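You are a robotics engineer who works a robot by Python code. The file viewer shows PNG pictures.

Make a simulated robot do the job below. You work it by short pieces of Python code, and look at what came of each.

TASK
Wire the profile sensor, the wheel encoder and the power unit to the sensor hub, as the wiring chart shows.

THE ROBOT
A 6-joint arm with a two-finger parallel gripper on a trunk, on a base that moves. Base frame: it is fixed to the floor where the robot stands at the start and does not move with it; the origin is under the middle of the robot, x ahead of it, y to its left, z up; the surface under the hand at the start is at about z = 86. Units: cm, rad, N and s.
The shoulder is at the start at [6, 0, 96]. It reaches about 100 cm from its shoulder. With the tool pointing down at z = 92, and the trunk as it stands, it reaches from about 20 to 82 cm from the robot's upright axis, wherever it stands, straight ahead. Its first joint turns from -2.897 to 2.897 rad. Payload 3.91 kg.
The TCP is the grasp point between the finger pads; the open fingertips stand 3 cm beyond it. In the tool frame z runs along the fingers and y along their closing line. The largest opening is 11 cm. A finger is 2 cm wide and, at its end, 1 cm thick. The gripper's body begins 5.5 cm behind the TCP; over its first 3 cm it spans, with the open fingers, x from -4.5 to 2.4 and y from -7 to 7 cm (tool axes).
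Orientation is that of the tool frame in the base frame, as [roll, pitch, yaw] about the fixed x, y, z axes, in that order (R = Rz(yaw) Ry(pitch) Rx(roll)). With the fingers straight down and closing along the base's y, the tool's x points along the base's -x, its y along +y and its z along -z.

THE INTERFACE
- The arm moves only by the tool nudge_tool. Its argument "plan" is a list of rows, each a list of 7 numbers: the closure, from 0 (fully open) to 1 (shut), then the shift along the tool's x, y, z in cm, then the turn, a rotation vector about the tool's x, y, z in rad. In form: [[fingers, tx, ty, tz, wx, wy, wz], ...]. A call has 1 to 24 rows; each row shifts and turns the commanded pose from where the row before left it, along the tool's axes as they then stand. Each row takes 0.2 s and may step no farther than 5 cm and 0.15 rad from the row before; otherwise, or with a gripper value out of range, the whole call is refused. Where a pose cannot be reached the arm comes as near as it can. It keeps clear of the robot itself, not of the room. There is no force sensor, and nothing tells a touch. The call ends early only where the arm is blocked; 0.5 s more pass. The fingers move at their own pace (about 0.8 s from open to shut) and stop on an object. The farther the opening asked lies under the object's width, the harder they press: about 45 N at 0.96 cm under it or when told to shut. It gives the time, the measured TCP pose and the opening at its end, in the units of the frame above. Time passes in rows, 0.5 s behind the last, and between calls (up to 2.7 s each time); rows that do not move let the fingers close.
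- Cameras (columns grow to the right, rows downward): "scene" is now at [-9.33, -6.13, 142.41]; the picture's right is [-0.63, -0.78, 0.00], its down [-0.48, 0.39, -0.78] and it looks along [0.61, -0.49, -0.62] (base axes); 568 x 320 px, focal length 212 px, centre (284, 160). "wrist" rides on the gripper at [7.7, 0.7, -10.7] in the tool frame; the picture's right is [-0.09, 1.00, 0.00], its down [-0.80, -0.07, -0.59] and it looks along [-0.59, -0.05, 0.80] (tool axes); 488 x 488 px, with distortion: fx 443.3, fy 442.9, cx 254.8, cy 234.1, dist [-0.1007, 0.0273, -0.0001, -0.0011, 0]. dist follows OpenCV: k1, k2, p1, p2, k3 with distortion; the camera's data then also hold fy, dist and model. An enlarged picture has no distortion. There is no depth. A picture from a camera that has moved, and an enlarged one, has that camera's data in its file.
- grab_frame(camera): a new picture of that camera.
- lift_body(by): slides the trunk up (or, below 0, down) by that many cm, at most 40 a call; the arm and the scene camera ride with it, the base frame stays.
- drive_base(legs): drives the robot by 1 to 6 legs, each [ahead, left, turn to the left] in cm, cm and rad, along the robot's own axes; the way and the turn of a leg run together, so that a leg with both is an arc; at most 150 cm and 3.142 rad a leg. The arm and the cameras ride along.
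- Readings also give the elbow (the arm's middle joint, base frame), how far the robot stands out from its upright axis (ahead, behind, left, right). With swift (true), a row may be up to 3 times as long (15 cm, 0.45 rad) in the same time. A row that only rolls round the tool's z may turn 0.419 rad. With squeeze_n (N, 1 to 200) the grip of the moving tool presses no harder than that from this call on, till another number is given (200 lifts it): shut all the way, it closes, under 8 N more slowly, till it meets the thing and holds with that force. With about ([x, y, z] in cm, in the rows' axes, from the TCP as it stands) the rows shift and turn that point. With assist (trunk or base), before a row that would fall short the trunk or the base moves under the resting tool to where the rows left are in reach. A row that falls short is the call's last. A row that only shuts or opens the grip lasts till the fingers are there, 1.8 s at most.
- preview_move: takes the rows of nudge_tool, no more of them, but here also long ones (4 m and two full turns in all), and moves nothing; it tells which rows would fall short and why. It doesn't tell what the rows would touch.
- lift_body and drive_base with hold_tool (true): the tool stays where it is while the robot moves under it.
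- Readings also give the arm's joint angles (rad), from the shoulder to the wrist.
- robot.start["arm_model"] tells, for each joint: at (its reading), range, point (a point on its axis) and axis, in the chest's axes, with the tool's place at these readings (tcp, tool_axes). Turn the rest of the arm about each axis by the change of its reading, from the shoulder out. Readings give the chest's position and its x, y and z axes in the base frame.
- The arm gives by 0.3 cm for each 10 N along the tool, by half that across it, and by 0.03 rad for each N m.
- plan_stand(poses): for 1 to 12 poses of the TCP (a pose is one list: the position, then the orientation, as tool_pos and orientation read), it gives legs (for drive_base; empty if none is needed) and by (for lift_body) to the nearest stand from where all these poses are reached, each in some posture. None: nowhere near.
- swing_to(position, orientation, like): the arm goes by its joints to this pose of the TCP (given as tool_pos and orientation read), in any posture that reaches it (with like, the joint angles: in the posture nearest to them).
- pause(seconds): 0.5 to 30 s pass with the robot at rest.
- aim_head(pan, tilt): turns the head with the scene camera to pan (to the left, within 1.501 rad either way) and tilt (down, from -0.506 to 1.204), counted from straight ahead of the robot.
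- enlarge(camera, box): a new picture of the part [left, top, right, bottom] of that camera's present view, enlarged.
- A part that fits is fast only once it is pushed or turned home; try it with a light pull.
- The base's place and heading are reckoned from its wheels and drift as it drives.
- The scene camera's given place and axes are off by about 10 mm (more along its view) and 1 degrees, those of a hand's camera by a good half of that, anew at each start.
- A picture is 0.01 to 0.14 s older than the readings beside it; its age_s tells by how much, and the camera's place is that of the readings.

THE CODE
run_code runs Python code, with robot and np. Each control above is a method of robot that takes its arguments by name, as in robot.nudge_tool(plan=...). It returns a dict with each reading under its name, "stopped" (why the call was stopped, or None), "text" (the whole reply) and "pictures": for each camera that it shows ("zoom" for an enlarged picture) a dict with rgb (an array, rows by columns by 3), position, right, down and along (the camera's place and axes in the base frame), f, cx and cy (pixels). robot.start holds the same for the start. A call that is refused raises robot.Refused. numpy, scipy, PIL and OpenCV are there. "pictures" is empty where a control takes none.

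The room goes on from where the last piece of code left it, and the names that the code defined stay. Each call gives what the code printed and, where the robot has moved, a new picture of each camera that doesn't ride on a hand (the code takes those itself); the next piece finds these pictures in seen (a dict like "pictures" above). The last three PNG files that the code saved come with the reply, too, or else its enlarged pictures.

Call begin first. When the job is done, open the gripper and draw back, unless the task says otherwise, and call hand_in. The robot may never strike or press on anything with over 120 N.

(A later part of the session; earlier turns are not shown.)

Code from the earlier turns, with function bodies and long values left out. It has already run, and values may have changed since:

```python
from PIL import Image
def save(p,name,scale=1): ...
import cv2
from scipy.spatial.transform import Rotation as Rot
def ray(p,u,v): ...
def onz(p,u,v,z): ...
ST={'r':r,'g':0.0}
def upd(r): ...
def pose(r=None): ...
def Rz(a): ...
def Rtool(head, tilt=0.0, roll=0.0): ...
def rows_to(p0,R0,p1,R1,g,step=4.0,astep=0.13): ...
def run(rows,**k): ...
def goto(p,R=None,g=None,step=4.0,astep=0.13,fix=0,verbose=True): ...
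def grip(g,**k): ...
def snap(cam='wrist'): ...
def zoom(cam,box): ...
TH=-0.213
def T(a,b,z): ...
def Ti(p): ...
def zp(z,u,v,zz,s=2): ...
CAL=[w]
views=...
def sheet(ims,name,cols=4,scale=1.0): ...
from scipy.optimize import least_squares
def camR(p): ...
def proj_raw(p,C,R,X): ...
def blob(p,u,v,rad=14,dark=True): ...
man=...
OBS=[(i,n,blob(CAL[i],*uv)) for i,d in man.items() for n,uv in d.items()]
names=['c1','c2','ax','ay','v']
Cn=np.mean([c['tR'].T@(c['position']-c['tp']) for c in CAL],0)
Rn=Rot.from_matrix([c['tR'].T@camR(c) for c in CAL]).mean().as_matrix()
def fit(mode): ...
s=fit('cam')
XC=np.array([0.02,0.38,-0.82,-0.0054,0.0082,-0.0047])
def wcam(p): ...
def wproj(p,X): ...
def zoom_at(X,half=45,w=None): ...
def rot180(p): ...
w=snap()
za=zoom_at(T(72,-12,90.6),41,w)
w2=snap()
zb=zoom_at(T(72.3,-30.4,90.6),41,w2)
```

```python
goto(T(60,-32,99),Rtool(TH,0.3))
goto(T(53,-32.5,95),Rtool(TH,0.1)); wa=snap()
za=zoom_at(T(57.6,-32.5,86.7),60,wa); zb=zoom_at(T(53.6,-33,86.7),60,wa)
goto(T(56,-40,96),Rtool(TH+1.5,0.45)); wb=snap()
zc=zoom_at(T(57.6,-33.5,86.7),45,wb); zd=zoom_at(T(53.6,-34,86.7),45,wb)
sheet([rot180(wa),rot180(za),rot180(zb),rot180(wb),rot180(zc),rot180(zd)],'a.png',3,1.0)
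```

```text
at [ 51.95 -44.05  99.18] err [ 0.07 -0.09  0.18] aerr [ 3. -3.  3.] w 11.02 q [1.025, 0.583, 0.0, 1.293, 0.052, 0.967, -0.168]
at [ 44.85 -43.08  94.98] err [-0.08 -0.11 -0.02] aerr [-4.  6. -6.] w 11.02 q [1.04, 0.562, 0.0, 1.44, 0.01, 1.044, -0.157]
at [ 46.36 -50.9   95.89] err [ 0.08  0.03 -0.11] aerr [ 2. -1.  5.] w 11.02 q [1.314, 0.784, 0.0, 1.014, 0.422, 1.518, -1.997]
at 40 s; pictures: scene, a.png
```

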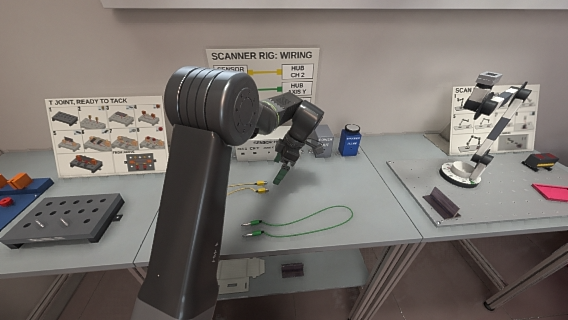

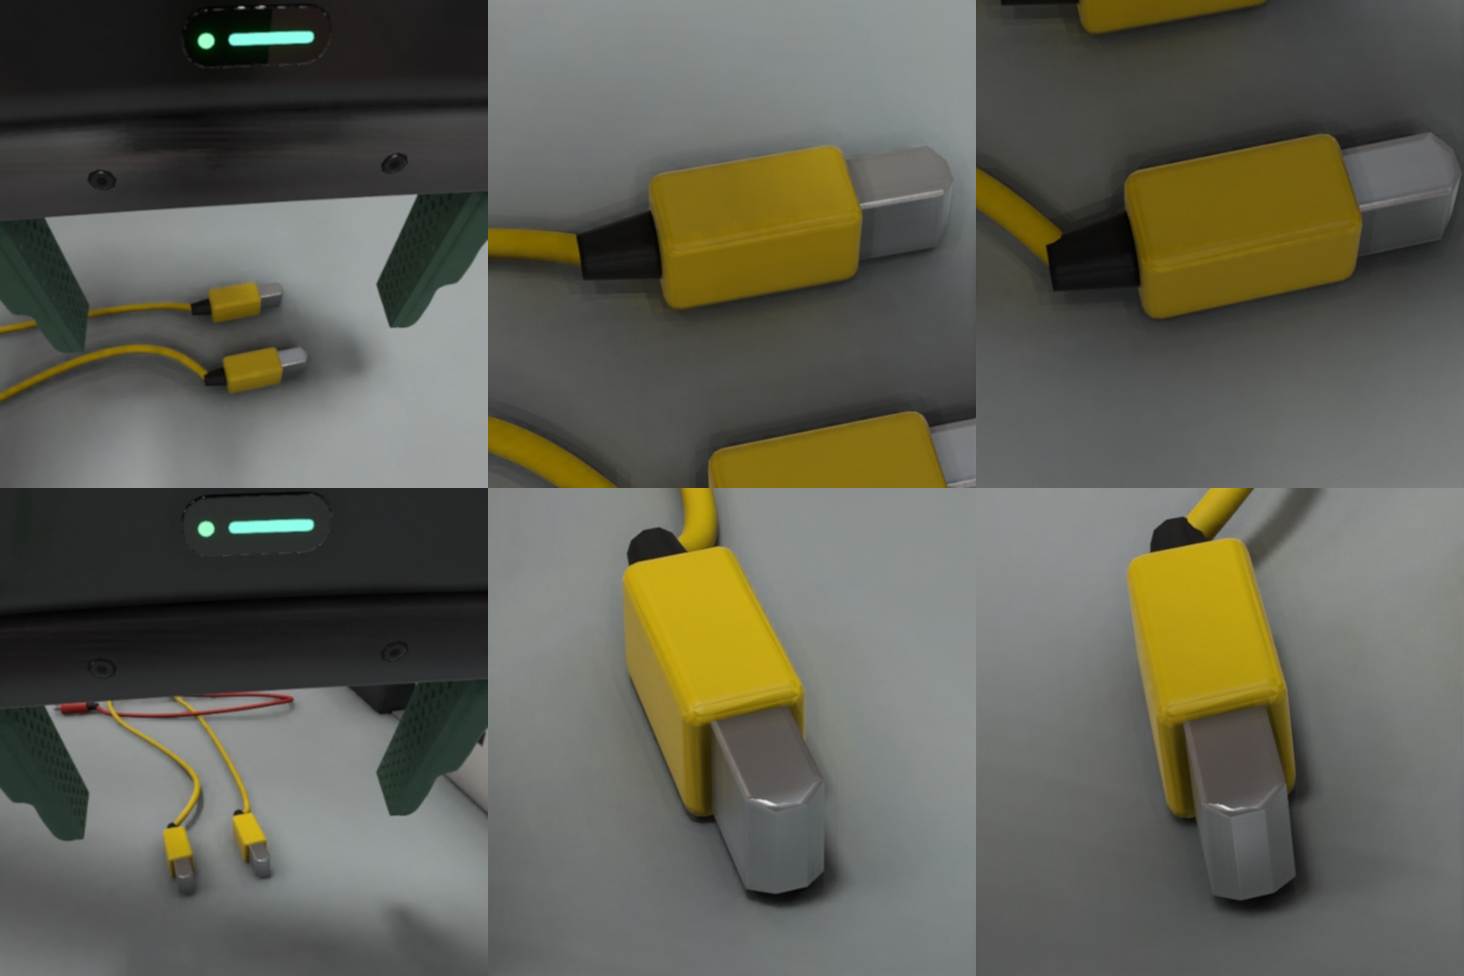

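```python
def wray(p,u,v):
    C,R=wcam(p); q=dict(p); q.update(position=C,right=R[:,0],down=R[:,1],along=R[:,2]); return ray(q,u,v)
def tri(rays):
    A=np.zeros((3,3));b=np.zeros(3)
    for o,d in rays: M=np.eye(3)-np.outer(d,d);A+=M;b+=M@o
    X=np.linalg.solve(A,b); return X,[round(float(np.linalg.norm(np.cross(X-o,d))),3) for o,d in rays]
def wz(p,u,v,z): o,d=wray(p,u,v); return o+d*(z-o[2])/d[2]
def f180(u,v,ox=0,oy=0,s=1): return 487-((u-ox+.5)/s-.5),487-((v-oy+.5)/s-.5)
Y1=dict(za=za,zc=zc);Y2=dict(zb=zb,zd=zd)
# y1 top corners of the body
for n,(a_,c_) in dict(front_near=((857,207),(688,718)),front_far=((838,146),(800,686)),rear_near=((662,248),(624,570)),rear_far=((651,177),(728,546)),bot_front_near=((857,274),(694,815)),tip_top_near=((944,191),(748,795)),tip_top_far=((930,147),(820,780))).items():
    X,e=tri([wray(za,*f180(*a_,488,0)),wray(zc,*f180(*c_,488,488))]); print(n,Ti(X),e)
goto(T(50,-40,102),Rtool(TH+1.5,0.0),g=0.73); run([[0.73,0,0,0,0,0,0]]*3); print(ST['r']['grip_width'])
F3=zoom('wrist',[150,100,350,300]); s=snap('scene')
u,v=proj_raw(s,np.array(s['position']),camR(s),pose()[0]+[0,0,5])[0]; zs=zoom('scene',[u-48,v-27,u+48,v+27])
grip(1.0); F0=zoom('wrist',[150,100,350,300]); zs0=zoom('scene',[u-48,v-27,u+48,v+27])
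sheet([rot180(F3),rot180(F0)],'a.png',2,1.5); sheet([zs['rgb'],zs0['rgb']],'b.png',1,1.5)
```

```text
front_near [ 57.18 -34.13  87.53] [0.138, 0.138]
front_far [ 58.26 -33.98  87.56] [0.045, 0.045]
rear_near [ 56.85 -31.63  87.48] [0.096, 0.096]
rear_far [ 57.98 -31.53  87.53] [0.056, 0.056]
bot_front_near [ 57.15 -34.14  86.22] [0.059, 0.059]
tip_top_near [ 57.51 -35.26  87.42] [0.054, 0.054]
tip_top_far [ 58.22 -35.19  87.44] [0.059, 0.059]
at [ 40.5  -49.59 102.08] err [0.09 0.08 0.08] aerr [-2.  2. -4.] w 2.95 q [1.187, 0.524, 0.0, 1.281, -0.005, 1.332, -1.799]
2.95
width 0.0
at 43 s; pictures: scene, a.png, b.png
```

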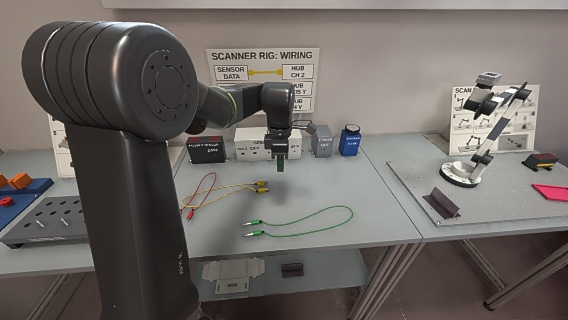

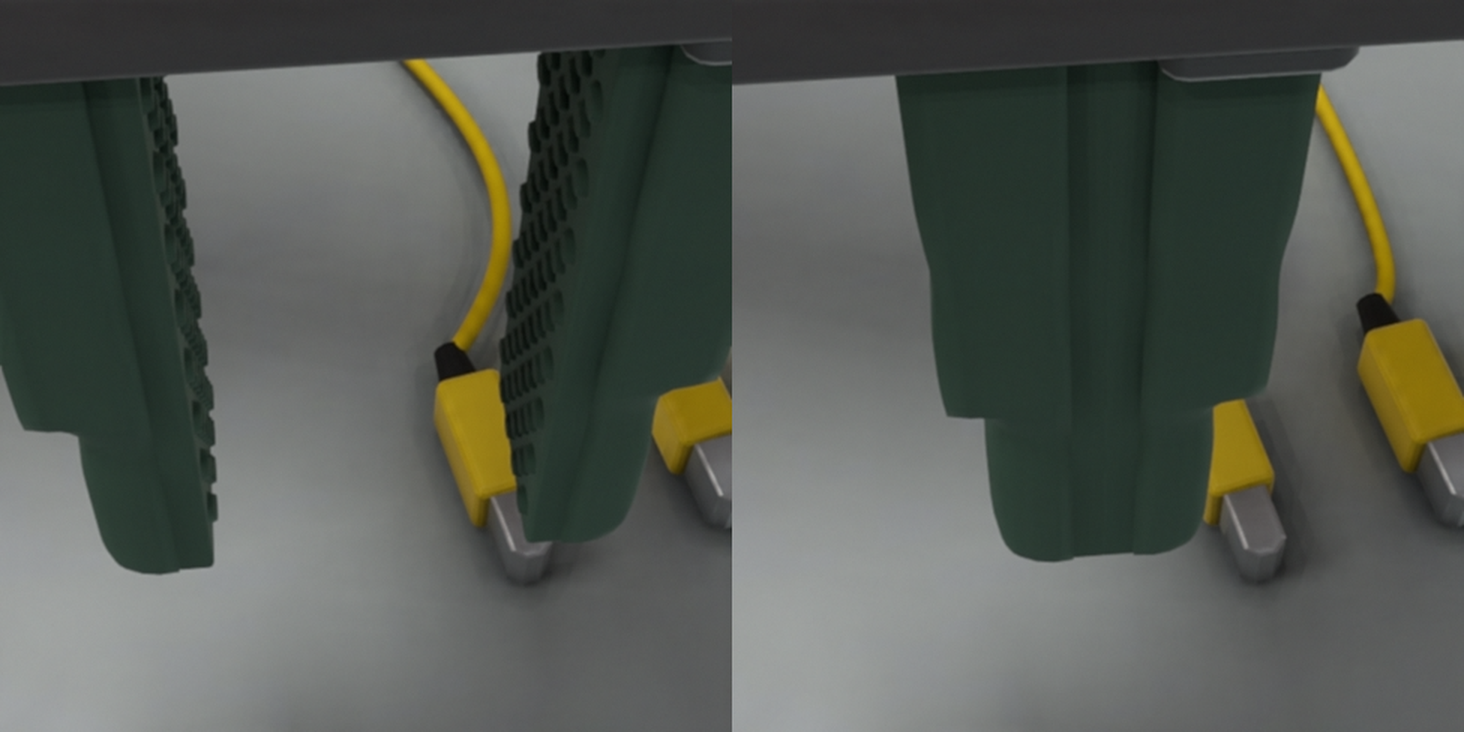

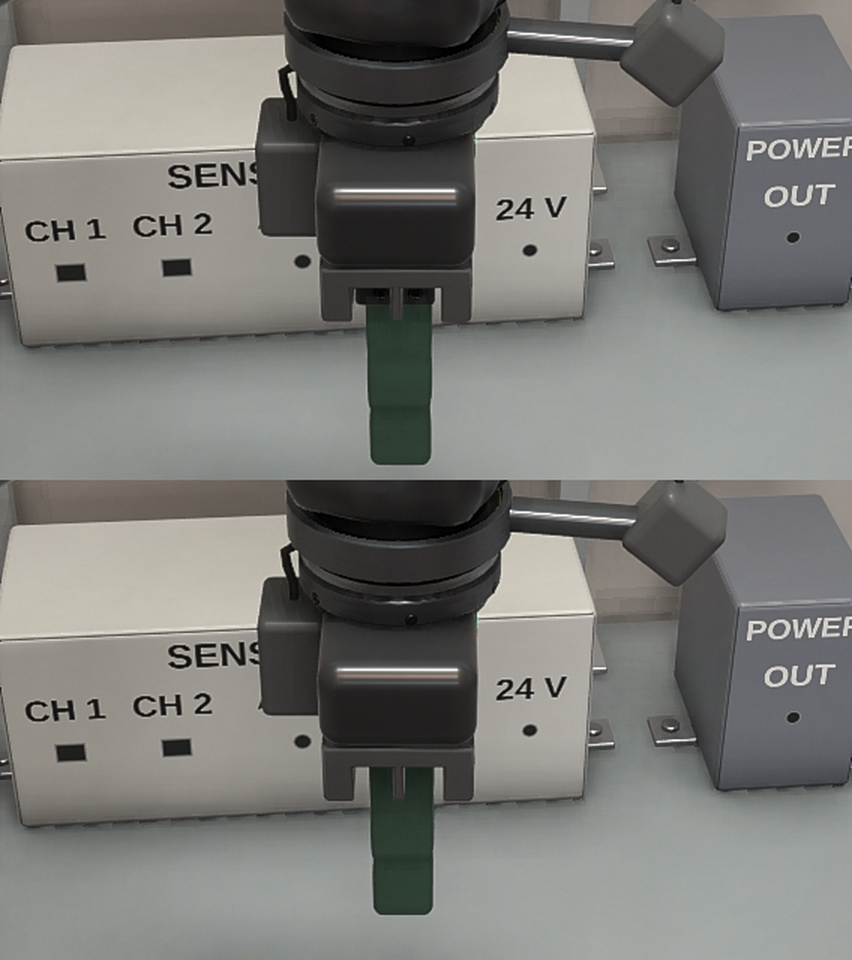

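```python
def toolcam(x=None):
    x=XC if x is None else x
    return Cn+Rn@x[:3],Rn@Rot.from_rotvec(x[3:6]).as_matrix()
def tray(p,u,v):
    C,R=toolcam(); q=dict(p); q.update(position=C,right=R[:,0],down=R[:,1],along=R[:,2]); return ray(q,u,v)
def tproj(p,X): return proj_raw(p,*toolcam(),X)
for p,uv in [(F3,f180(213,566,0,0,1.5)),(F3,f180(526,541,0,0,1.5)),(F0,f180(1105,556,732,0,1.5))]:
    o,d=tray(p,*uv); print(o+d*(3-o[2])/d[2], o+d*(1-o[0])/d[0])
for uv in [(97.5,160.5),(111,204),(403,137),(399,181)]:
    o,d=tray(CAL[0],*uv); print(o+d*(3-o[2])/d[2])
# more hub observations
for i in (13,14):
    for k,n in enumerate(names):
        uv=wproj(CAL[i],T(72.3+0.1*k,[-25.4,-30.4,-36.4,-41.4,-47.4][k],90.6))[0]; print(i,n,uv)
print(toolcam())
```

```text
[0.9  1.57 3.  ] [1.   1.56 2.8 ]
[ 0.89 -1.55  3.  ] [ 1.   -1.52  2.77]
[ 0.93 -0.01  3.  ] [ 1.   -0.01  2.84]
[ 0.86 -5.61  3.  ]
[-1.07 -5.62  3.  ]
[0.89 5.58 3.  ]
[-0.94  5.63  3.  ]
13 c1 [ 25.35 228.78]
13 c2 [-52.42 234.58]
13 ax [-138.93  240.97]
13 ay [-207.13  246.02]
13 v [-289.86  251.82]
14 c1 [354.03 202.04]
14 c2 [260.6  208.96]
14 ax [151.46 217.22]
14 ay [ 65.47 224.  ]
14 v [-30.32 231.65]
(array([  7.89,   0.75, -11.61]), array([[-0.08, -0.8 , -0.6 ],
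       [ 1.  , -0.07, -0.05],
       [-0.  , -0.6 ,  0.8 ]]))
at 43 s; pictures: none, as the robot has not moved
```

```python
for i,n,uv in [(14,'c1',(354,200)),(14,'c2',(261,207)),(14,'ax',(152,215))]:
    OBS.append((i,n,blob(CAL[i],*uv,rad=24)))
def rimcenter(p,u,v,rad=16):
    g=p['rgb'].astype(float).min(2); u0,v0=int(round(u)),int(round(v))
    P=g[v0-rad:v0+rad+1,u0-rad:u0+rad+1]; bg=np.median(P)
    Pu=cv2.resize(P,None,fx=8,fy=8,interpolation=cv2.INTER_CUBIC)
    m=(Pu>bg+0.4*(Pu.max()-bg)).astype(np.uint8)
    n,lab,st,c=cv2.connectedComponentsWithStats(m); k=1+np.argmax(st[1:,4])
    pts=np.argwhere(lab==k)[:,::-1].astype(np.float32); h=cv2.convexHull(pts); M=cv2.moments(h)
    return np.array([(M['m10']/M['m00']+.5)/8-.5+u0-rad,(M['m01']/M['m00']+.5)/8-.5+v0-rad])
for i,uv in [(11,(371,246)),(12,(275,241)),(13,f180(326,356,0,0,1.3))]:
    c=rimcenter(CAL[i],*uv,rad=18); print(i,c); OBS.append((i,'d',c))
names=['c1','c2','ax','ay','v','d']
FOBS=[(F3,f180(213,566,0,0,1.5),(0.95,1.55,3)),(F3,f180(526,541,0,0,1.5),(0.95,-1.55,3)),(CAL[0],(97.5,160.5),(0.95,-5.6,3)),(CAL[0],(111,204),(-0.95,-5.6,3)),(CAL[0],(403,137),(0.95,5.6,3)),(CAL[0],(399,181),(-0.95,5.6,3))]
def avgcam(p):
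    C1,R1=np.array(p['position']),camR(p); C2,R2=p['tp']+p['tR']@Cn,p['tR']@Rn
    return (C1+C2)/2,Rot.from_matrix([R1,R2]).mean().as_matrix()
def BA(PICS,OBS,names,X0,fixcam=False,wf=1/0.07):
    vs=sorted({o[0] for o in OBS}); base={i:avgcam(PICS[i]) for i in vs}; n=len(names)
    def res(x):
        xc=x[:6]; P=x[6:6+3*n].reshape(-1,3); D=x[6+3*n:].reshape(-1,6); out=[]
        cams={}
        for j,i in enumerate(vs):
            C,R=base[i]; cams[i]=(C+R@xc[:3]+D[j,:3],R@Rot.from_rotvec(xc[3:]+D[j,3:]).as_matrix())
        for i,nm,uv in OBS: out+=list((proj_raw(PICS[i],*cams[i],P[names.index(nm)])[0]-uv)/(0.2*max(1,PICS[i]['f']/443/2)))
        out+=list((D/np.array([.04,.04,.05,.001,.001,.001])).ravel())
        if fixcam: out+=list((xc-XC)/np.array([.005]*3+[.0001]*3))
        else:
            C,R=toolcam(xc)
            for p,uv,X in FOBS:
                q=dict(p); q.update(position=C,right=R[:,0],down=R[:,1],along=R[:,2]); o,d=ray(q,*uv)
                out+=list(((o+d*(3-o[2])/d[2])-X)[:2]*wf)
        return np.array(out)
    s=least_squares(res,np.r_[XC,np.ravel(X0),np.zeros(6*len(vs))],x_scale='jac')
    sd=np.sqrt(np.diag(np.linalg.inv(s.jac.T@s.jac)))
    print('obs rms(sig)',np.sqrt(np.mean(s.fun[:2*len(OBS)]**2)),'pose rms',np.sqrt(np.mean(s.fun[2*len(OBS):2*len(OBS)+6*len(vs)]**2)),'xc',np.round(s.x[:6],4).tolist(),np.round(sd[:6],4).tolist())
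    P=s.x[6:6+3*n].reshape(-1,3)
    for k,nm in enumerate(names): print(nm,Ti(P[k]),sd[6+3*k:9+3*k])
    return s.x[:6],dict(zip(names,P))
xc,SOCK=BA(CAL,OBS,names,[T(72.4,b,90.6) for b in (-25.4,-30.4,-36.4,-41.4,-47.4,-13)])
XC=xc; print(toolcam()[0])
d=SOCK['v']-SOCK['c1']; print('face normal heading',np.arctan2(d[1],d[0])+np.pi/2)
```

```text
11 [371.03 245.85]
12 [274.55 240.76]
13 [235.71 213.32]
obs rms(sig) 0.26184027175751867 pose rms 0.4099372370005048 xc [0.0317, 0.3556, -0.8398, -0.0044, 0.0071, -0.0031] [0.0482, 0.0372, 0.0595, 0.0015, 0.002, 0.0021]
c1 [ 72.26 -25.4   90.49] [0.04 0.04 0.05]
c2 [ 72.34 -30.4   90.5 ] [0.04 0.04 0.05]
ax [ 72.43 -36.4   90.5 ] [0.04 0.04 0.05]
ay [ 72.53 -41.4   90.49] [0.05 0.04 0.05]
v [ 72.62 -47.39  90.5 ] [0.06 0.05 0.06]
d [ 72.09 -13.38  90.51] [0.13 0.05 0.08]
[  7.92   0.76 -11.61]
face normal heading -0.1966202386053868
at 43 s; pictures: none, as the robot has not moved
```

```python
TH=-0.1966
for k,v in SOCK.items(): print(k,Ti(v))
def fib(n):
    i=np.arange(n)+.5; ph=np.arccos(1-2*i/n); th=np.pi*(1+5**.5)*i
    return np.stack([np.cos(th)*np.sin(ph),np.sin(th)*np.sin(ph),np.cos(ph)],1)
SP=fib(150)
def rbox(L,W,H,r=0.15):
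    return np.array([-L/2,0,0])+np.sign(SP)*np.array([L/2-r,W/2-r,H/2-r])+SP*r
def cyl(x0,x1,r,n=40):
    t=np.linspace(0,2*np.pi,n,endpoint=False)
    return np.concatenate([np.stack([np.full(n,x),r*np.cos(t),r*np.sin(t)],1) for x in (x0,x1)])
def cmask(p,col):
    I=cv2.GaussianBlur(p['rgb'].astype(np.float32),(0,0),0.8); R,G,B=I[...,0],I[...,1],I[...,2]
    if col=='y': return ((G-B)>0.42*G)&(R>G*0.95)&(G>0.55*R)&(G>30)
    if col=='g': return ((G-R)>0.42*G)&(G>B*1.2)&(G>38)
    if col=='r': return ((R-G)>0.42*R)&(R>35)&(G<0.5*R)
def contour(p,col,uv,k=None):
    m=cmask(p,col).astype(np.uint8); k=k or 5
    m=cv2.morphologyEx(m,cv2.MORPH_OPEN,np.ones((k,k),np.uint8))
    cs,_=cv2.findContours(m,cv2.RETR_EXTERNAL,cv2.CHAIN_APPROX_NONE)
    c=max(cs,key=lambda c:cv2.pointPolygonTest(c,(float(uv[0]),float(uv[1])),True))[:,0].astype(float)
    c=c[(c>1).all(1)&(c[:,0]<m.shape[1]-2)&(c[:,1]<m.shape[0]-2)]
    return c[::max(1,len(c)//150)]
from scipy.spatial import ConvexHull
def sdist(P,c):
    E=ConvexHull(P).equations; return (c@E[:,:2].T+E[:,2]).max(1)+0.5
def PR(yaw,pitch=0,roll=0): return Rot.from_euler('xyz',[roll,pitch,yaw]).as_matrix()
def overlay(p,ptsets,projf=None):
    im=p['rgb'].copy(); projf=projf or wproj
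    for X in ptsets:
        P=projf(p,X)
        if len(P)>=3:
            h=P[ConvexHull(P).vertices]; cv2.polylines(im,[np.round(h*16).astype(np.int32)],True,(255,0,255),1,cv2.LINE_AA,4)
        else:
            for q in P: cv2.drawMarker(im,tuple(int(round(t)) for t in q),(0,255,255),cv2.MARKER_CROSS,11,1)
    return im[::-1,::-1]
def fit_dims(pics,x0):
    cs=[contour(p,'y',wproj(p,x0[:3]+PR(x0[3])@[-1.2,0,0])[0]) for p in pics]; cams=[wcam(p) for p in pics]
    def res(x):
        X=x[:3]+rbox(*x[4:8])@PR(x[3]).T
        return np.concatenate([sdist(proj_raw(p,*cm,X),c) for p,cm,c in zip(pics,cams,cs)])
    s=least_squares(res,x0,loss='cauchy',f_scale=1.0,diff_step=None); x=s.x
    print(Ti(x[:3]),'yaw',round(x[3]-TH,3),'dims',x[4:],'med',np.median(np.abs(s.fun)))
    return x,[overlay(p,[x[:3]+rbox(*x[4:8])@PR(x[3]).T]) for p in pics]
xa,o1=fit_dims([za,zc],np.r_[T(57.2,-35,86.8),TH-1.45,2.6,1.2,1.5,0.15])
xb,o2=fit_dims([zb,zd],np.r_[T(53.3,-35.5,86.8),TH-1.4,2.6,1.2,1.5,0.15])
sheet(o1+o2,'a.png',2)
```

```text
c1 [ 71.84 -26.58  90.49]
c2 [ 71.83 -31.58  90.5 ]
ax [ 71.82 -37.58  90.5 ]
ay [ 71.84 -42.58  90.49]
v [ 71.84 -48.58  90.5 ]
d [ 71.86 -14.56  90.51]
[ 57.03 -34.87  86.99] yaw -1.465 dims [ 2.26  0.86  1.29 -0.13] med 0.7621713004190838
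[ 53.11 -35.4   86.95] yaw -1.459 dims [2.48 1.22 1.4  0.04] med 0.8823500267182993
at 43 s; pictures: a.png
```

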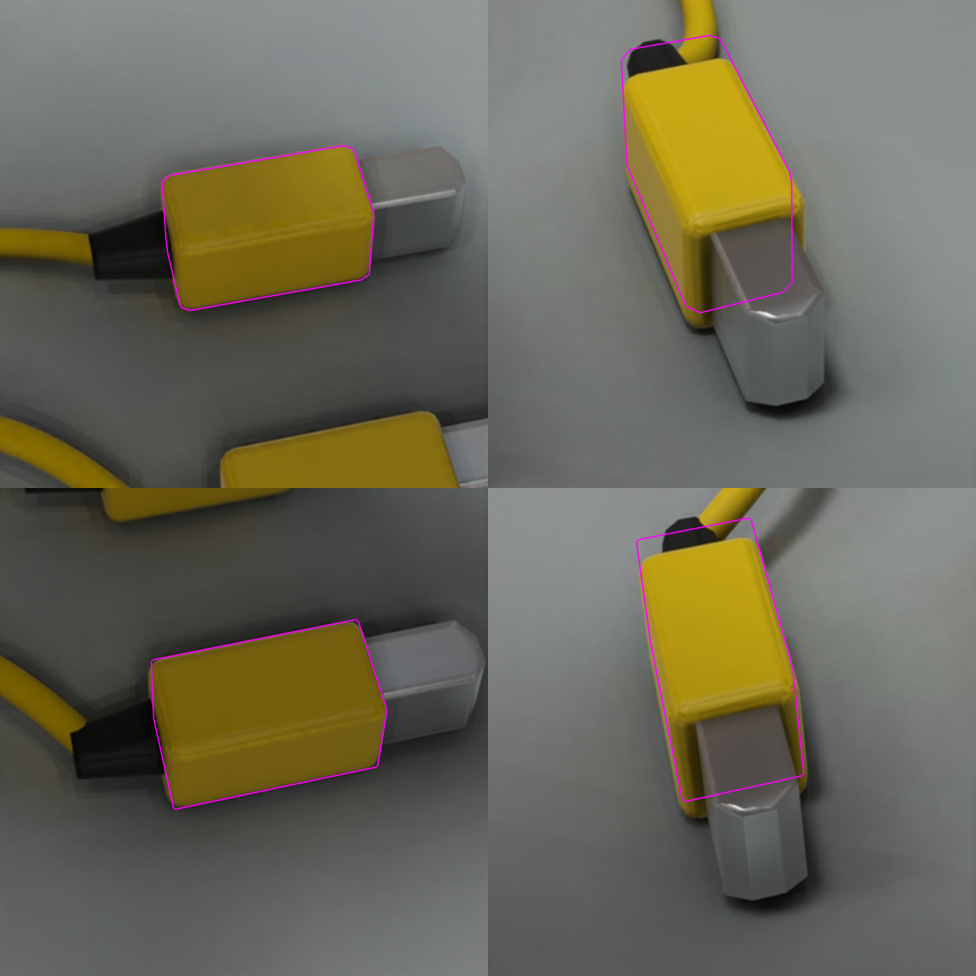

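```python
_contour=contour
def contour(p,col,uv,k=None):
    c=_contour(p,col,uv,k); return c[sdist(c,c)-0.5>-1.6]
def fit_dims(pics,x0):
    cs=[contour(p,'y',wproj(p,x0[:3]+PR(x0[3])@[-1.2,0,0])[0]) for p in pics]; cams=[wcam(p) for p in pics]
    def res(x):
        X=x[:3]+rbox(*x[4:7])@PR(x[3]).T
        return np.concatenate([sdist(proj_raw(p,*cm,X),c) for p,cm,c in zip(pics,cams,cs)])
    s=least_squares(res,x0,loss='soft_l1',f_scale=2.0); x=s.x
    print(Ti(x[:3]),'yaw',round(x[3]-TH,3),'dims',x[4:],'med',np.median(np.abs(s.fun)))
    return x,[overlay(p,[x[:3]+rbox(*x[4:7])@PR(x[3]).T]) for p in pics]
xa,o1=fit_dims([za,zc],np.r_[T(57.2,-35,86.8),TH-1.45,2.6,1.2,1.5])
xb,o2=fit_dims([zb,zd],np.r_[T(53.3,-35.5,86.8),TH-1.4,2.6,1.2,1.5])
sheet(o1+o2,'a.png',2)
```

```text
[ 57.08 -35.03  86.91] yaw -1.476 dims [2.56 1.26 1.49] med 1.1271850335601243
[ 53.13 -35.44  86.91] yaw -1.462 dims [2.56 1.26 1.52] med 0.597572915933779
at 43 s; pictures: a.png
```

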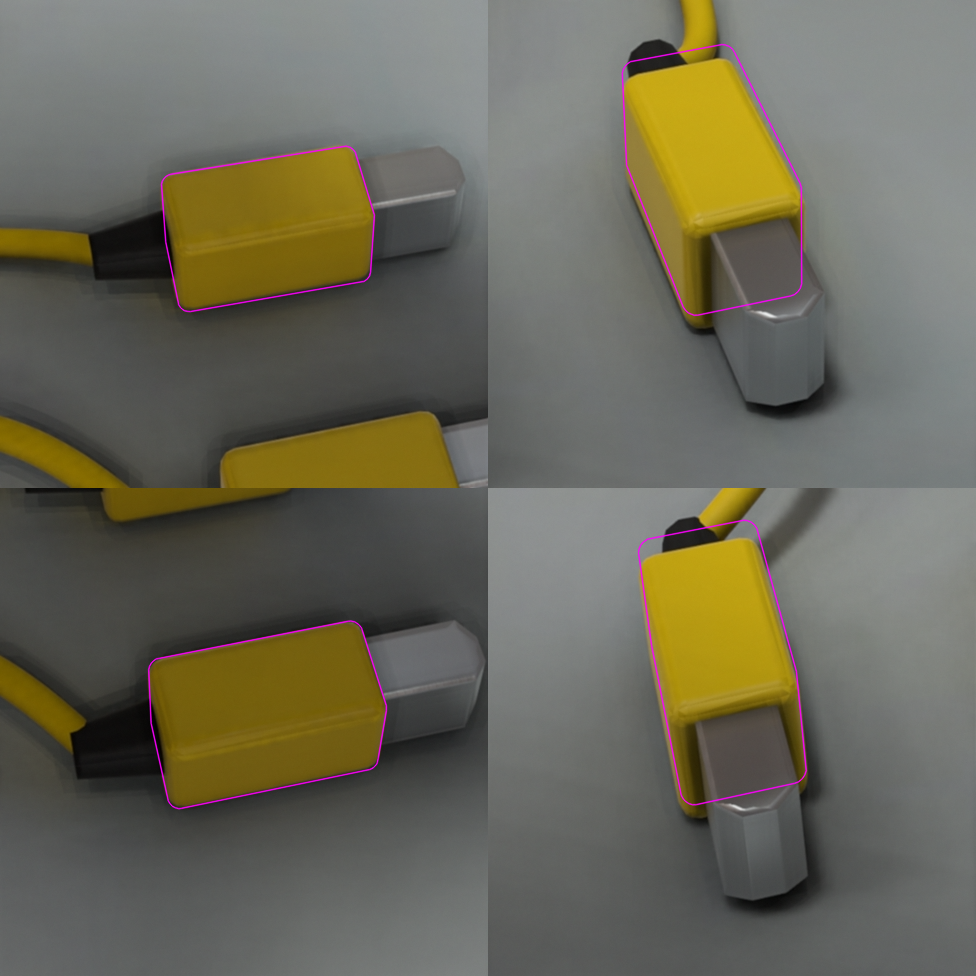

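```python
YD=(2.58,1.24,1.55)
MODEL={'y':rbox(*YD)}
def fitplug(pics,col,x0,free=(0,1,2,3),prior=None,show=None,extra=None,k=None):
    # x = front-centre xyz, yaw, pitch, roll
    x0=np.array(x0,float); M=MODEL[col]; c0=M.mean(0)
    cs=[contour(p,col[0],wproj(p,x0[:3]+PR(*x0[3:])@c0)[0],k) for p in pics]; cams=[wcam(p) for p in pics]
    free=list(free)
    def full(y): x=x0.copy(); x[free]=y; return x
    def res(y):
        x=full(y); X=x[:3]+M@PR(*x[3:]).T
        out=[sdist(proj_raw(p,*cm,X),c)*(2000/p['f'])*np.sqrt(60/len(c)) for p,cm,c in zip(pics,cams,cs)]
        if prior: out.append(np.array([(x[i]-m)/s_ for i,m,s_ in prior]))
        return np.concatenate(out)
    s=least_squares(res,x0[free],loss='soft_l1',f_scale=6.0); s=least_squares(res,s.x,loss='soft_l1',f_scale=2.5); x=full(s.x)
    print('plug front',Ti(x[:3]),'yaw',round(x[3]-TH,3),'pitch',round(x[4],3),'roll',round(x[5],3),'med',round(np.median(np.abs(s.fun)),2))
    if show: sheet([overlay(p,[x[:3]+M@PR(*x[3:]).T]+([x[:3]+extra@PR(*x[3:]).T] if extra is not None else [])) for p in pics],show,3)
    return x
def W2g(w): return 1-w/11.0
h=xa[3]; D=np.array([np.cos(h),np.sin(h),0]); Lf=np.array([-np.sin(h),np.cos(h),0]); UP=np.array([0,0,1.])
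c=xa[:3]-1.3*D
goto(np.r_[c[:2],101],Rtool(h),g=0.0)
pics=[]
for dx,dy,z in [(-1,0,95),(4,2.5,94),(4,-2.5,94),(0,0,92.5)]:
    goto(np.r_[(c+dx*D+dy*Lf)[:2],z],Rtool(h)); pics.append(zoom_at(c,70))
y1=fitplug(pics,'y',np.r_[xa[:4],0,0],show='a.png')
for p in pics: fitplug([p],'y',y1,free=(0,1,3))
```

```text
at [ 49.39 -44.   100.86] err [ 0.12  0.21 -0.14] aerr [-3. -0.  2.] w 10.98 q [1.026, 0.632, 0.0, 1.141, -0.002, 1.363, 1.316]
at [ 49.41 -43.4   95.02] err [ 0.03 -0.19  0.02] aerr [-3. -2.  3.] w 10.98 q [1.012, 0.681, 0.0, 1.237, -0.002, 1.218, 1.326]
at [ 51.12 -48.36  94.05] err [-0.24  0.08  0.05] aerr [ 9. -5. -4.] w 10.98 q [1.087, 0.778, 0.0, 1.096, 0.009, 1.265, 1.258]
at [ 46.44 -48.22  93.91] err [ 0.06 -0.28 -0.09] aerr [2. 6. 3.] w 10.98 q [1.11, 0.693, 0.0, 1.251, -0.002, 1.201, 1.229]
at [ 49.29 -43.96  92.44] err [ 0.02  0.25 -0.06] aerr [ 0.  1. -6.] w 10.98 q [1.025, 0.717, 0.0, 1.255, -0.002, 1.166, 1.323]
plug front [ 57.18 -34.94  86.96] yaw -1.462 pitch 0.0 roll 0.0 med 1.9
plug front [ 57.31 -34.92  86.96] yaw -1.446 pitch 0.0 roll 0.0 med 1.8
plug front [ 57.17 -34.91  86.96] yaw -1.46 pitch 0.0 roll 0.0 med 1.32
plug front [ 57.17 -35.02  86.96] yaw -1.467 pitch 0.0 roll 0.0 med 0.66
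plug front [ 57.17 -34.91  86.96] yaw -1.448 pitch 0.0 roll 0.0 med 1.15
at 51 s; pictures: scene, a.png
```

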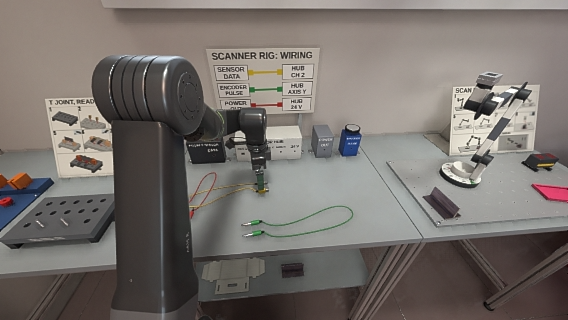

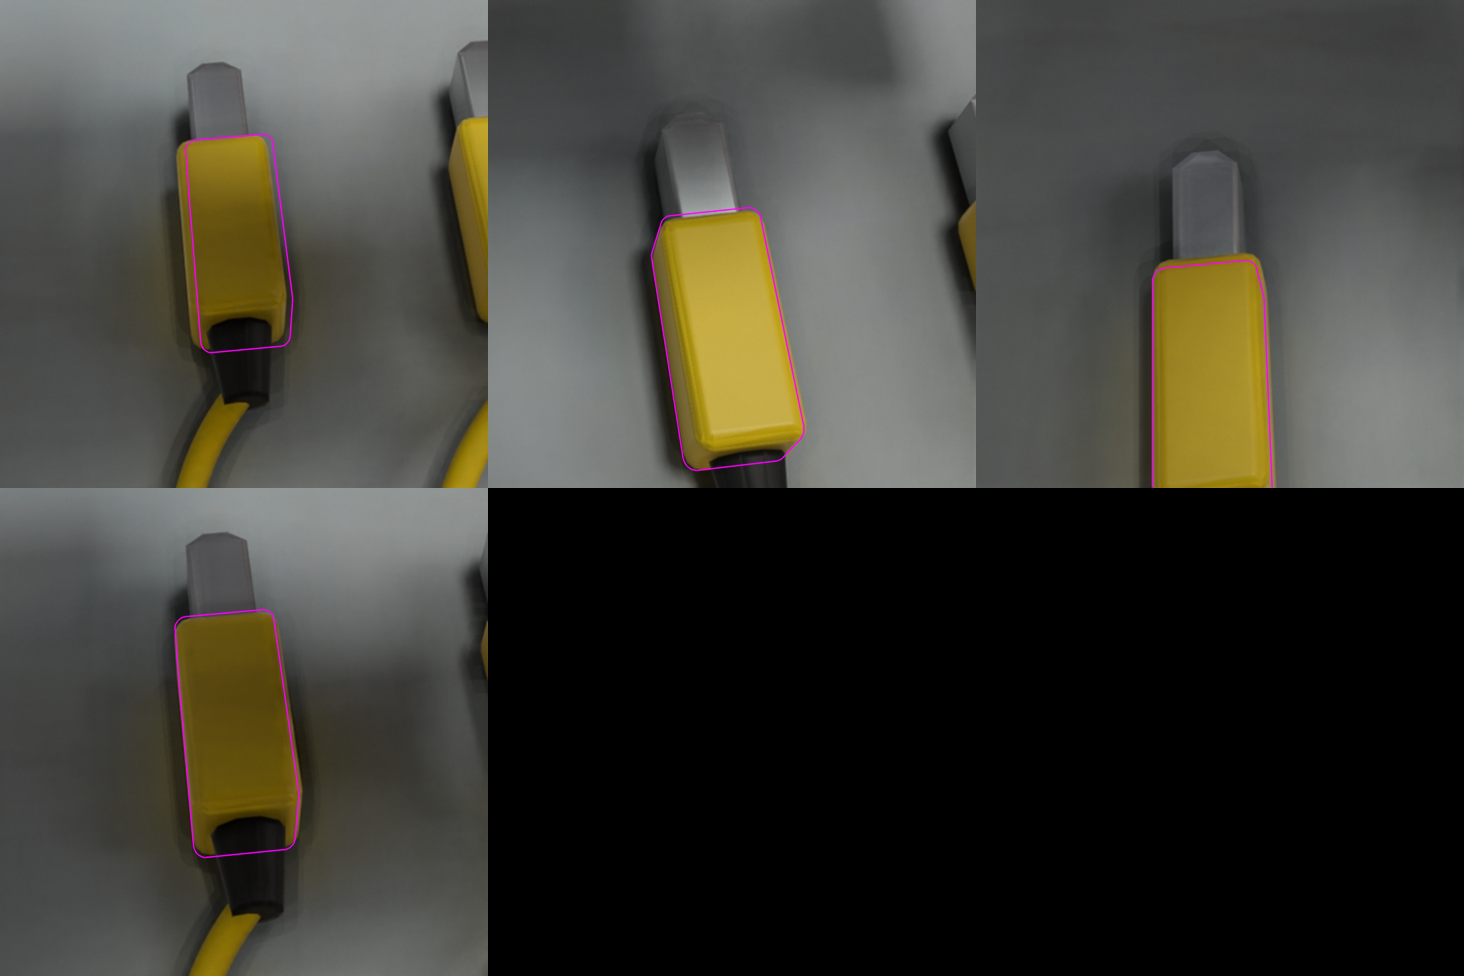

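```python
def integ(p,R,rows):
    p=p.copy();R=R.copy()
    for r_ in rows: p=p+R@np.array(r_[1:4]); R=R@Rot.from_rotvec(r_[4:7]).as_matrix()
    return p,R
def campose(p):
    R=camR(p)@Rn.T; return np.array(p['position'])-R@Cn,R
pc,Rc=pose(); LOG=[]
for d in [(0,0,-1),(0,0,-1),(0,0,1),(0,0.5,0),(0,-0.5,0),(0,-0.5,0),(0,0.5,0),(0.5,0,0),(-0.5,0,0),(0,0,-3),(0,0,3),(0,0,0),(0,0,0),(0,0.1,0),(0,0.1,0),(0,0.1,0),(0,-0.3,0),(0,0,0.1),(0,0,0.1)]:
    rows=[[0.0,*d,0,0,0]]; r=run(rows); pc,Rc=integ(pc,Rc,rows); w=snap()
    p1,R1=pose(); p2,R2=campose(w)
    # visual check: where the tool must be, from the plug's outline
    zz=zoom_at(c,70,w); cs=contour(zz,'y',wproj(zz,c)[0]); X=y1[:3]+MODEL['y']@PR(*y1[3:]).T
    Ct,Rt=toolcam(); s=least_squares(lambda y:sdist(proj_raw(zz,pc+Rc@Ct+Rc@y,Rc@Rt,X),cs),np.zeros(3),loss='soft_l1')
    LOG.append(np.r_[Rc.T@(p1-pc),Rc.T@(p2-pc),s.x]); print(d,LOG[-1],np.round(Rot.from_matrix(Rc.T@R1).as_rotvec()*1e3),np.round(Rot.from_matrix(Rc.T@R2).as_rotvec()*1e3), 'pics' if r['pictures'] else '')
print(np.mean(LOG,0),np.std(LOG,0))
```

```text
(0, 0, -1) [-0.   -0.    0.    0.02  0.05 -0.   -0.28  0.05  0.42] [-2.  2.  0.] [-3.  0. -2.] 
(0, 0, -1) [-0.07 -0.07 -0.03 -0.02 -0.11 -0.09 -0.33 -0.01  0.5 ] [-2.  2.  0.] [-3. -1. -2.] 
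(0, 0, 1) [ 0.1   0.01 -0.15 -0.02 -0.16 -0.1  -0.34  0.01  0.35] [-2.  2.  0.] [-2.  1. -2.] 
(0, 0.5, 0) [ 0.05  0.01 -0.05 -0.13 -0.01  0.04 -0.4  -0.01  0.5 ] [ 0.  2. -0.] [-2.  2. -2.] 
(0, -0.5, 0) [ 0.11 -0.   -0.02  0.06 -0.05 -0.11 -0.31 -0.03  0.45] [-2.  2.  0.] [-4.  0. -3.] 
(0, -0.5, 0) [ 0.15 -0.02  0.11  0.06  0.06  0.09 -0.43  0.02  0.77] [-2.  2.  0.] [-3. -1.  0.] 
(0, 0.5, 0) [ 0.07  0.01  0.03  0.06 -0.05 -0.04 -0.31 -0.03  0.45] [-2.  2.  0.] [-3. -1. -2.] 
(0.5, 0, 0) [-0.01 -0.08 -0.01  0.03 -0.11 -0.03 -0.39 -0.05  0.54] [-2.  0.  0.] [-3. -1. -2.] 
(-0.5, 0, 0) [-0.03 -0.02 -0.08  0.18 -0.07 -0.14 -0.35 -0.02  0.56] [-2.  2.  0.] [-2.  1. -0.] 
(0, 0, -3) [-0.05  0.02 -0.1  -0.   -0.02 -0.08 -0.41  0.03  0.73] [-2.  2.  0.] [-2. -0. -2.] 
(0, 0, 3) [ 0.11  0.02 -0.07  0.07  0.05  0.02 -0.26  0.02  0.44] [-2.  2.  0.] [-3.  1. -2.] 
(0, 0, 0) [ 0.08  0.03 -0.04  0.03  0.06  0.05 -0.28  0.03  0.45] [-2.  2.  0.] [-3.  1. -2.] 
(0, 0, 0) [ 0.08  0.03 -0.05  0.03  0.06  0.04 -0.29  0.02  0.46] [-2.  2.  0.] [-3.  1. -2.] 
(0, 0.1, 0) [-0.02  0.06 -0.13  0.02  0.03 -0.07 -0.23  0.04  0.25] [-2.  2.  0.] [-3. -1. -1.] 
(0, 0.1, 0) [ 0.06  0.1  -0.    0.1   0.01  0.08 -0.22  0.04  0.41] [-2.  2.  0.] [-2.  2. -3.] 
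(0, 0.1, 0) [-0.    0.03 -0.01  0.06  0.11 -0.02 -0.34  0.02  0.47] [-2.  2.  0.] [-3.  0. -3.] 
(0, -0.3, 0) [ 0.03  0.02 -0.2   0.06 -0.02 -0.11 -0.27  0.02  0.37] [-2.  2.  0.] [-3. -0. -1.] 
(0, 0, 0.1) [ 0.03  0.14 -0.1   0.07 -0.06 -0.08 -0.34  0.02  0.42] [-2.  2.  0.] [-3. -0. -1.] 
(0, 0, 0.1) [-0.11 -0.07 -0.03  0.06 -0.01 -0.04 -0.42  0.01  0.52] [-2.  2.  0.] [-2.  1. -0.] 
[ 0.03  0.01 -0.05  0.04 -0.01 -0.03 -0.33  0.01  0.48] [0.07 0.05 0.07 0.06 0.07 0.07 0.06 0.03 0.12]
at 61 s; pictures: scene, 137_zoom.png, 140_zoom.png, 143_zoom.png
```

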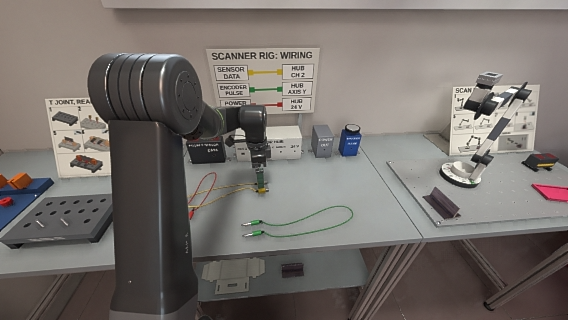

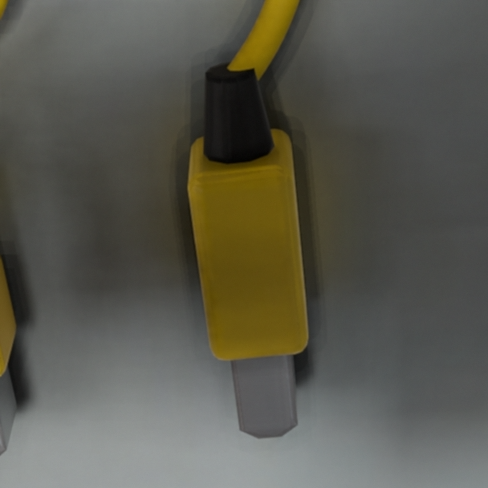

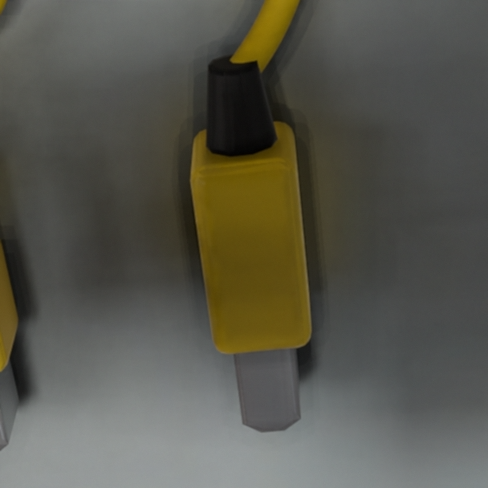

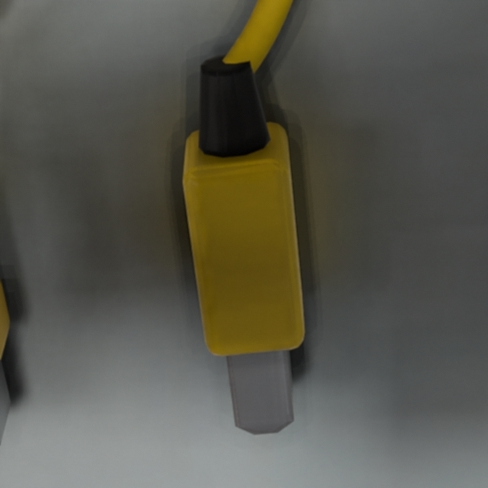

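```python
K=dict(p=pc+Rc@np.array([0.035,0,-0.04]),R=Rc@Rot.from_rotvec([-0.0023,0.001,-0.001]).as_matrix(),P=0.02**2,fresh=False,free=True)
def kf(m):
    g=K['P']/(K['P']+0.065**2); K['p']=K['p']+g*(m-K['p']); K['P']*=1-g
def run(rows,free=None,**k):
    if free is not None: K['free']=free
    for i in range(0,len(rows),24):
        rr=rows[i:i+24]; r=upd(robot.nudge_tool(plan=rr,**k))
        K['p'],K['R']=integ(K['p'],K['R'],rr); a=np.array(rr)
        L=np.linalg.norm(a[:,1:4],axis=1).sum(); A=np.linalg.norm(a[:,4:],axis=1).sum()
        if L+A>0:
            K['P']+=min(0.1,0.012+0.006*L+0.1*A)**2; K['fresh']=True
        if r['stopped']:
            print('STOPPED',r['stopped'],r['text']); K['p'],K['R']=pose(); K['P']=0.065**2; break
        if L+A>0 and K['free']:
            p,R=pose(); e=Rot.from_matrix(K['R'].T@R).as_rotvec()
            if np.linalg.norm(p-K['p'])>0.5 or np.linalg.norm(e)>0.02: print('LARGE DEVIATION',Rz(-TH)@(p-K['p']),e)
            else: kf(p); K['R']=K['R']@Rot.from_rotvec(0.15*e).as_matrix()
    return r
def status(tag=''):
    p,R=pose(); r=ST['r']
    print(tag,'est',Ti(K['p']),'meas-est',Rz(-TH)@(p-K['p']),'a',np.round(Rz(-TH)@Rot.from_matrix(R@K['R'].T).as_rotvec()*1000),'w',r['grip_width'],'q',np.round(r['joint angles'],2).tolist())
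def goto(p,R=None,g=None,step=4.0,astep=0.13,free=True,verbose=True,**k):
    if g is not None: ST['g']=g
    if R is None: R=K['R']
    r=run(rows_to(K['p'],K['R'],p,R,ST['g'],step,astep),free=free,**k)
    if verbose: status()
    return r
def path(wps,step=4.0,astep=0.13,free=True,verbose=True,**k):
    rows=[];p0,R0=K['p'],K['R']
    for p,R in wps:
        R=R0 if R is None else R
        rows+=rows_to(p0,R0,p,R,ST['g'],step,astep); p0,R0=np.array(p,float),R
    r=run(rows,free=free,**k)
    if verbose: status()
    return r
def stamp(p):
    p2,R2=campose(p); p1,R1=pose()
    if K['fresh'] and K['free'] and np.linalg.norm(p2-K['p'])<0.5: kf(p2); K['fresh']=False
    p['tp']=K['p'].copy() if K['free'] else (p1+p2)/2
    p['tR']=Rot.from_matrix([R1,R2]).mean().as_matrix(); p['filt']=True; p['defl']=(p1+p2)/2-K['p']; return p
def snap(cam='wrist'):
    p=robot.grab_frame(camera=cam)['pictures'][cam]; return stamp(p) if cam=='wrist' else p
def zoom(cam,box):
    p=robot.enlarge(camera=cam,box=[int(b) for b in box])['pictures']['zoom']; return stamp(p) if cam=='wrist' else p
def avgcam(p):
    if p.get('filt'): return p['tp']+p['tR']@Cn,p['tR']@Rn
    C1,R1=np.array(p['position']),camR(p); C2,R2=p['tp']+p['tR']@Cn,p['tR']@Rn
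    return (C1+C2)/2,Rot.from_matrix([R1,R2]).mean().as_matrix()
def wcam(p):
    C,R=avgcam(p); return C+R@XC[:3],R@Rot.from_rotvec(XC[3:6]).as_matrix()
def szoom(X,half=48):
    s=snap('scene'); u,v=proj_raw(s,np.array(s['position']),camR(s),X)[0]; hv=half*320/568
    u=np.clip(u,half,568-half);v=np.clip(v,hv,320-hv)
    return zoom('scene',[u-half,v-hv,u+half,v+hv])
YD=(2.6,1.28,1.6); MODEL['y']=rbox(*YD)
ZT=86.12
h=y1[3]; D=np.array([np.cos(h),np.sin(h),0]); Lf=np.array([-np.sin(h),np.cos(h),0])
c=y1[:3]-1.0*D
# pushing finger is the -y one; opening 5.5
def tcp_for(face_lat,ztip): return np.r_[(c+(face_lat+2.75)*Lf)[:2],ztip+3]
goto(tcp_for(-1.1,89.5),Rtool(h),g=0.5)
goto(tcp_for(-1.1,ZT+1.0),step=1.0)
w=zoom_at(c,110); sheet([rot180(w)],'a.png',1,1.5); save(szoom(c),'b.png',1.5)
```

```text
est [ 58.74 -33.75  92.53] meas-est [0.12 0.07 0.1 ] a [-5. -0.  2.] w 5.56 q [1.02, 0.75, 0.0, 1.19, -0.01, 1.2, 1.31]
 est [ 58.68 -33.76  90.11] meas-est [-0.09  0.   -0.01] a [-5.  2.  2.] w 5.56 q [1.02, 0.78, 0.0, 1.22, -0.01, 1.14, 1.31]
at 63 s; pictures: scene, a.png, b.png
```

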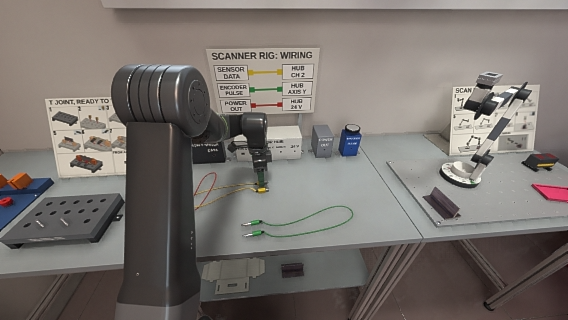

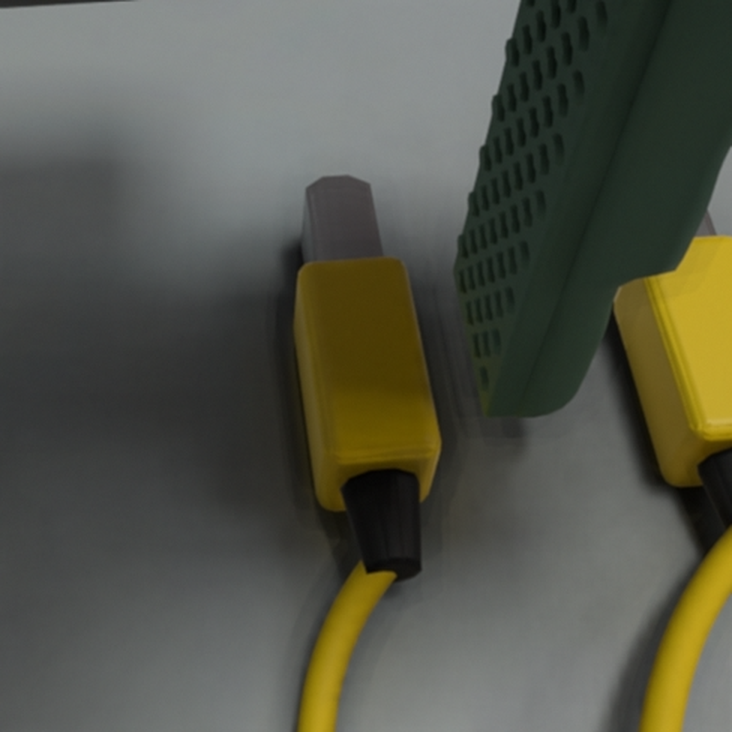

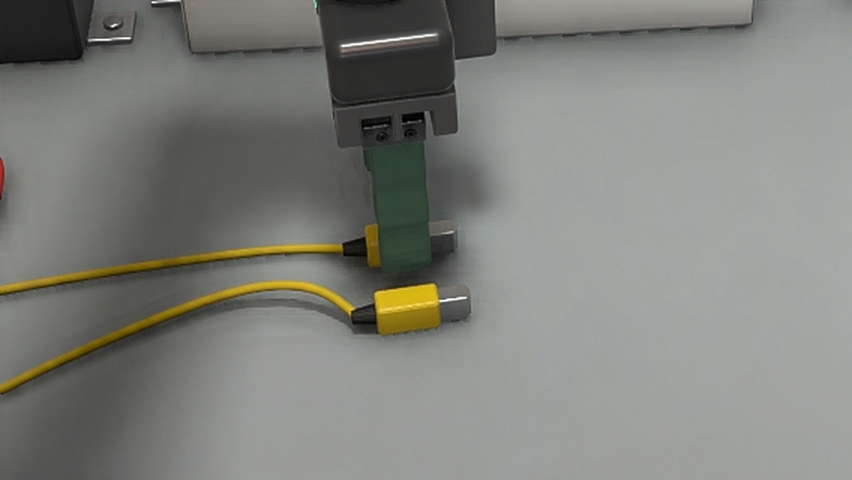

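```python
ims=[]
goto(tcp_for(-0.58,ZT+1.0),step=0.2); ims.append(rot180(zoom_at(c,110)))
def arc(th,h0=1.0,w0=1.28,piv=0.70):
    x=-w0*np.cos(th)+h0*np.sin(th); z=w0*np.sin(th)+h0*np.cos(th); return tcp_for(piv+x,ZT+z)
for ths in ([0.1,0.2,0.3],[0.4,0.5,0.6],[0.7,0.8,0.9,1.0]):
    path([(arc(t),None) for t in ths]); ims.append(rot180(zoom_at(c+0.5*Lf,110)))
sheet(ims,'a.png',2)
```

```text
est [ 59.23 -33.69  90.09] meas-est [ 0.    0.06 -0.1 ] a [-5. -0.  3.] w 5.56 q [1.02, 0.79, 0.0, 1.2, -0.01, 1.15, 1.31]
 est [ 59.58 -33.67  90.46] meas-est [-0.01 -0.    0.02] a [-2. -1.  3.] w 5.56 q [1.02, 0.79, 0.0, 1.18, -0.01, 1.17, 1.31]
 est [ 60.04 -33.63  90.7 ] meas-est [ 0.15 -0.02  0.13] a [-2. -1.  2.] w 5.56 q [1.02, 0.8, 0.0, 1.16, -0.01, 1.18, 1.31]
 est [ 60.67 -33.55  90.74] meas-est [ 0.11 -0.    0.04] a [-2.  1.  2.] w 5.56 q [1.01, 0.81, 0.0, 1.14, -0.01, 1.19, 1.31]
at 68 s; pictures: scene, a.png
```

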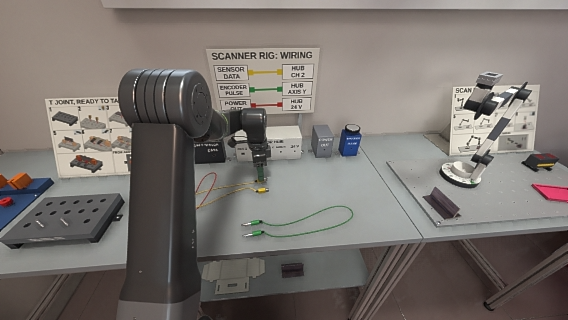

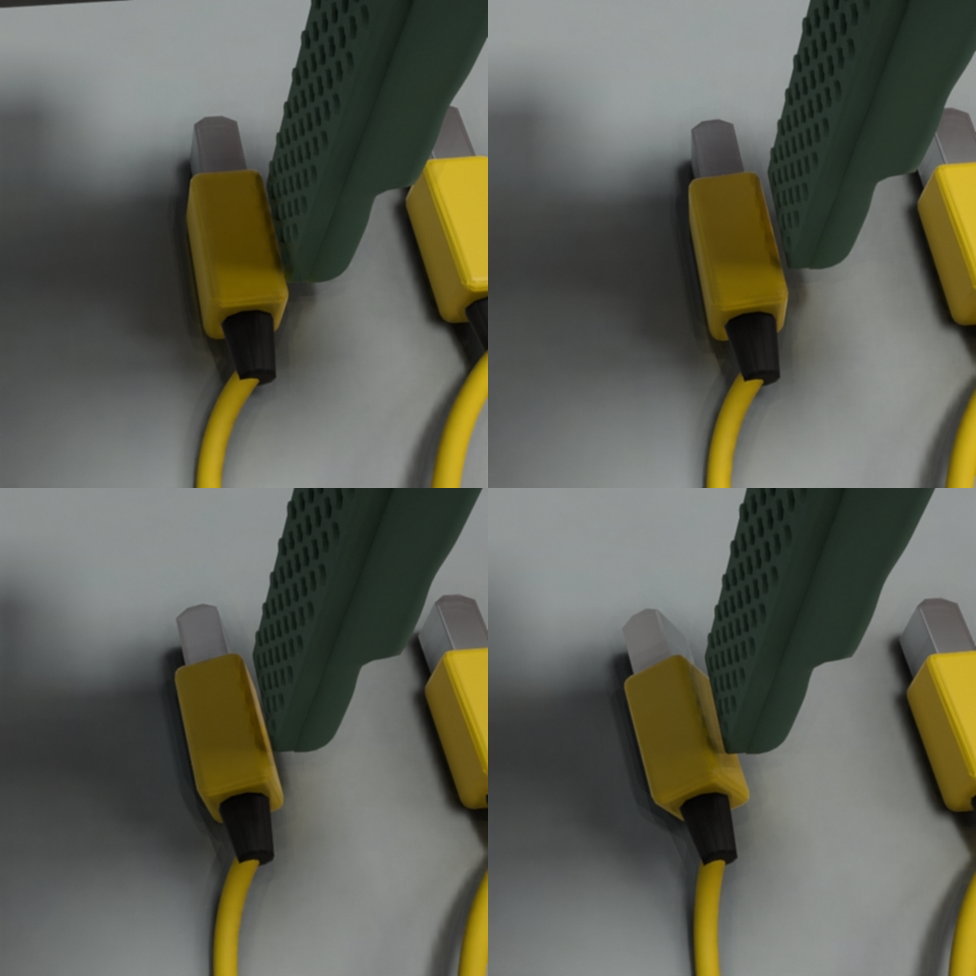

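```python
w=zoom_at(c+0.8*Lf,80)
x=fitplug([w],'y',np.r_[y1[:3]+0.9*Lf+[0,0,0.2],h+0.05,0,-0.5],free=(0,1,3,5))
ims=[overlay(w,[x[:3]+MODEL['y']@PR(*x[3:]).T])]
for i in range(3):
    goto(K['p']+0.3*Lf-[0,0,0.02],step=0.15); ims.append(rot180(zoom_at(c+1.2*Lf,110)))
sheet(ims,'a.png',2)
```

```text
plug front [ 58.58 -34.72  87.16] yaw -1.353 pitch 0.0 roll -0.491 med 1.15
 est [ 60.98 -33.55  90.69] meas-est [ 0.07 -0.1  -0.1 ] a [-1.  1.  2.] w 5.56 q [1.01, 0.82, 0.0, 1.13, -0.01, 1.19, 1.31]
 est [ 61.26 -33.51  90.65] meas-est [-0.08 -0.05 -0.1 ] a [-1.  1.  1.] w 5.56 q [1.01, 0.82, 0.0, 1.12, -0.01, 1.2, 1.31]
 est [ 61.57 -33.5   90.62] meas-est [ 0.04 -0.12  0.  ] a [-1.  1.  1.] w 5.56 q [1.01, 0.83, 0.0, 1.11, -0.01, 1.2, 1.32]
at 71 s; pictures: scene, a.png
```

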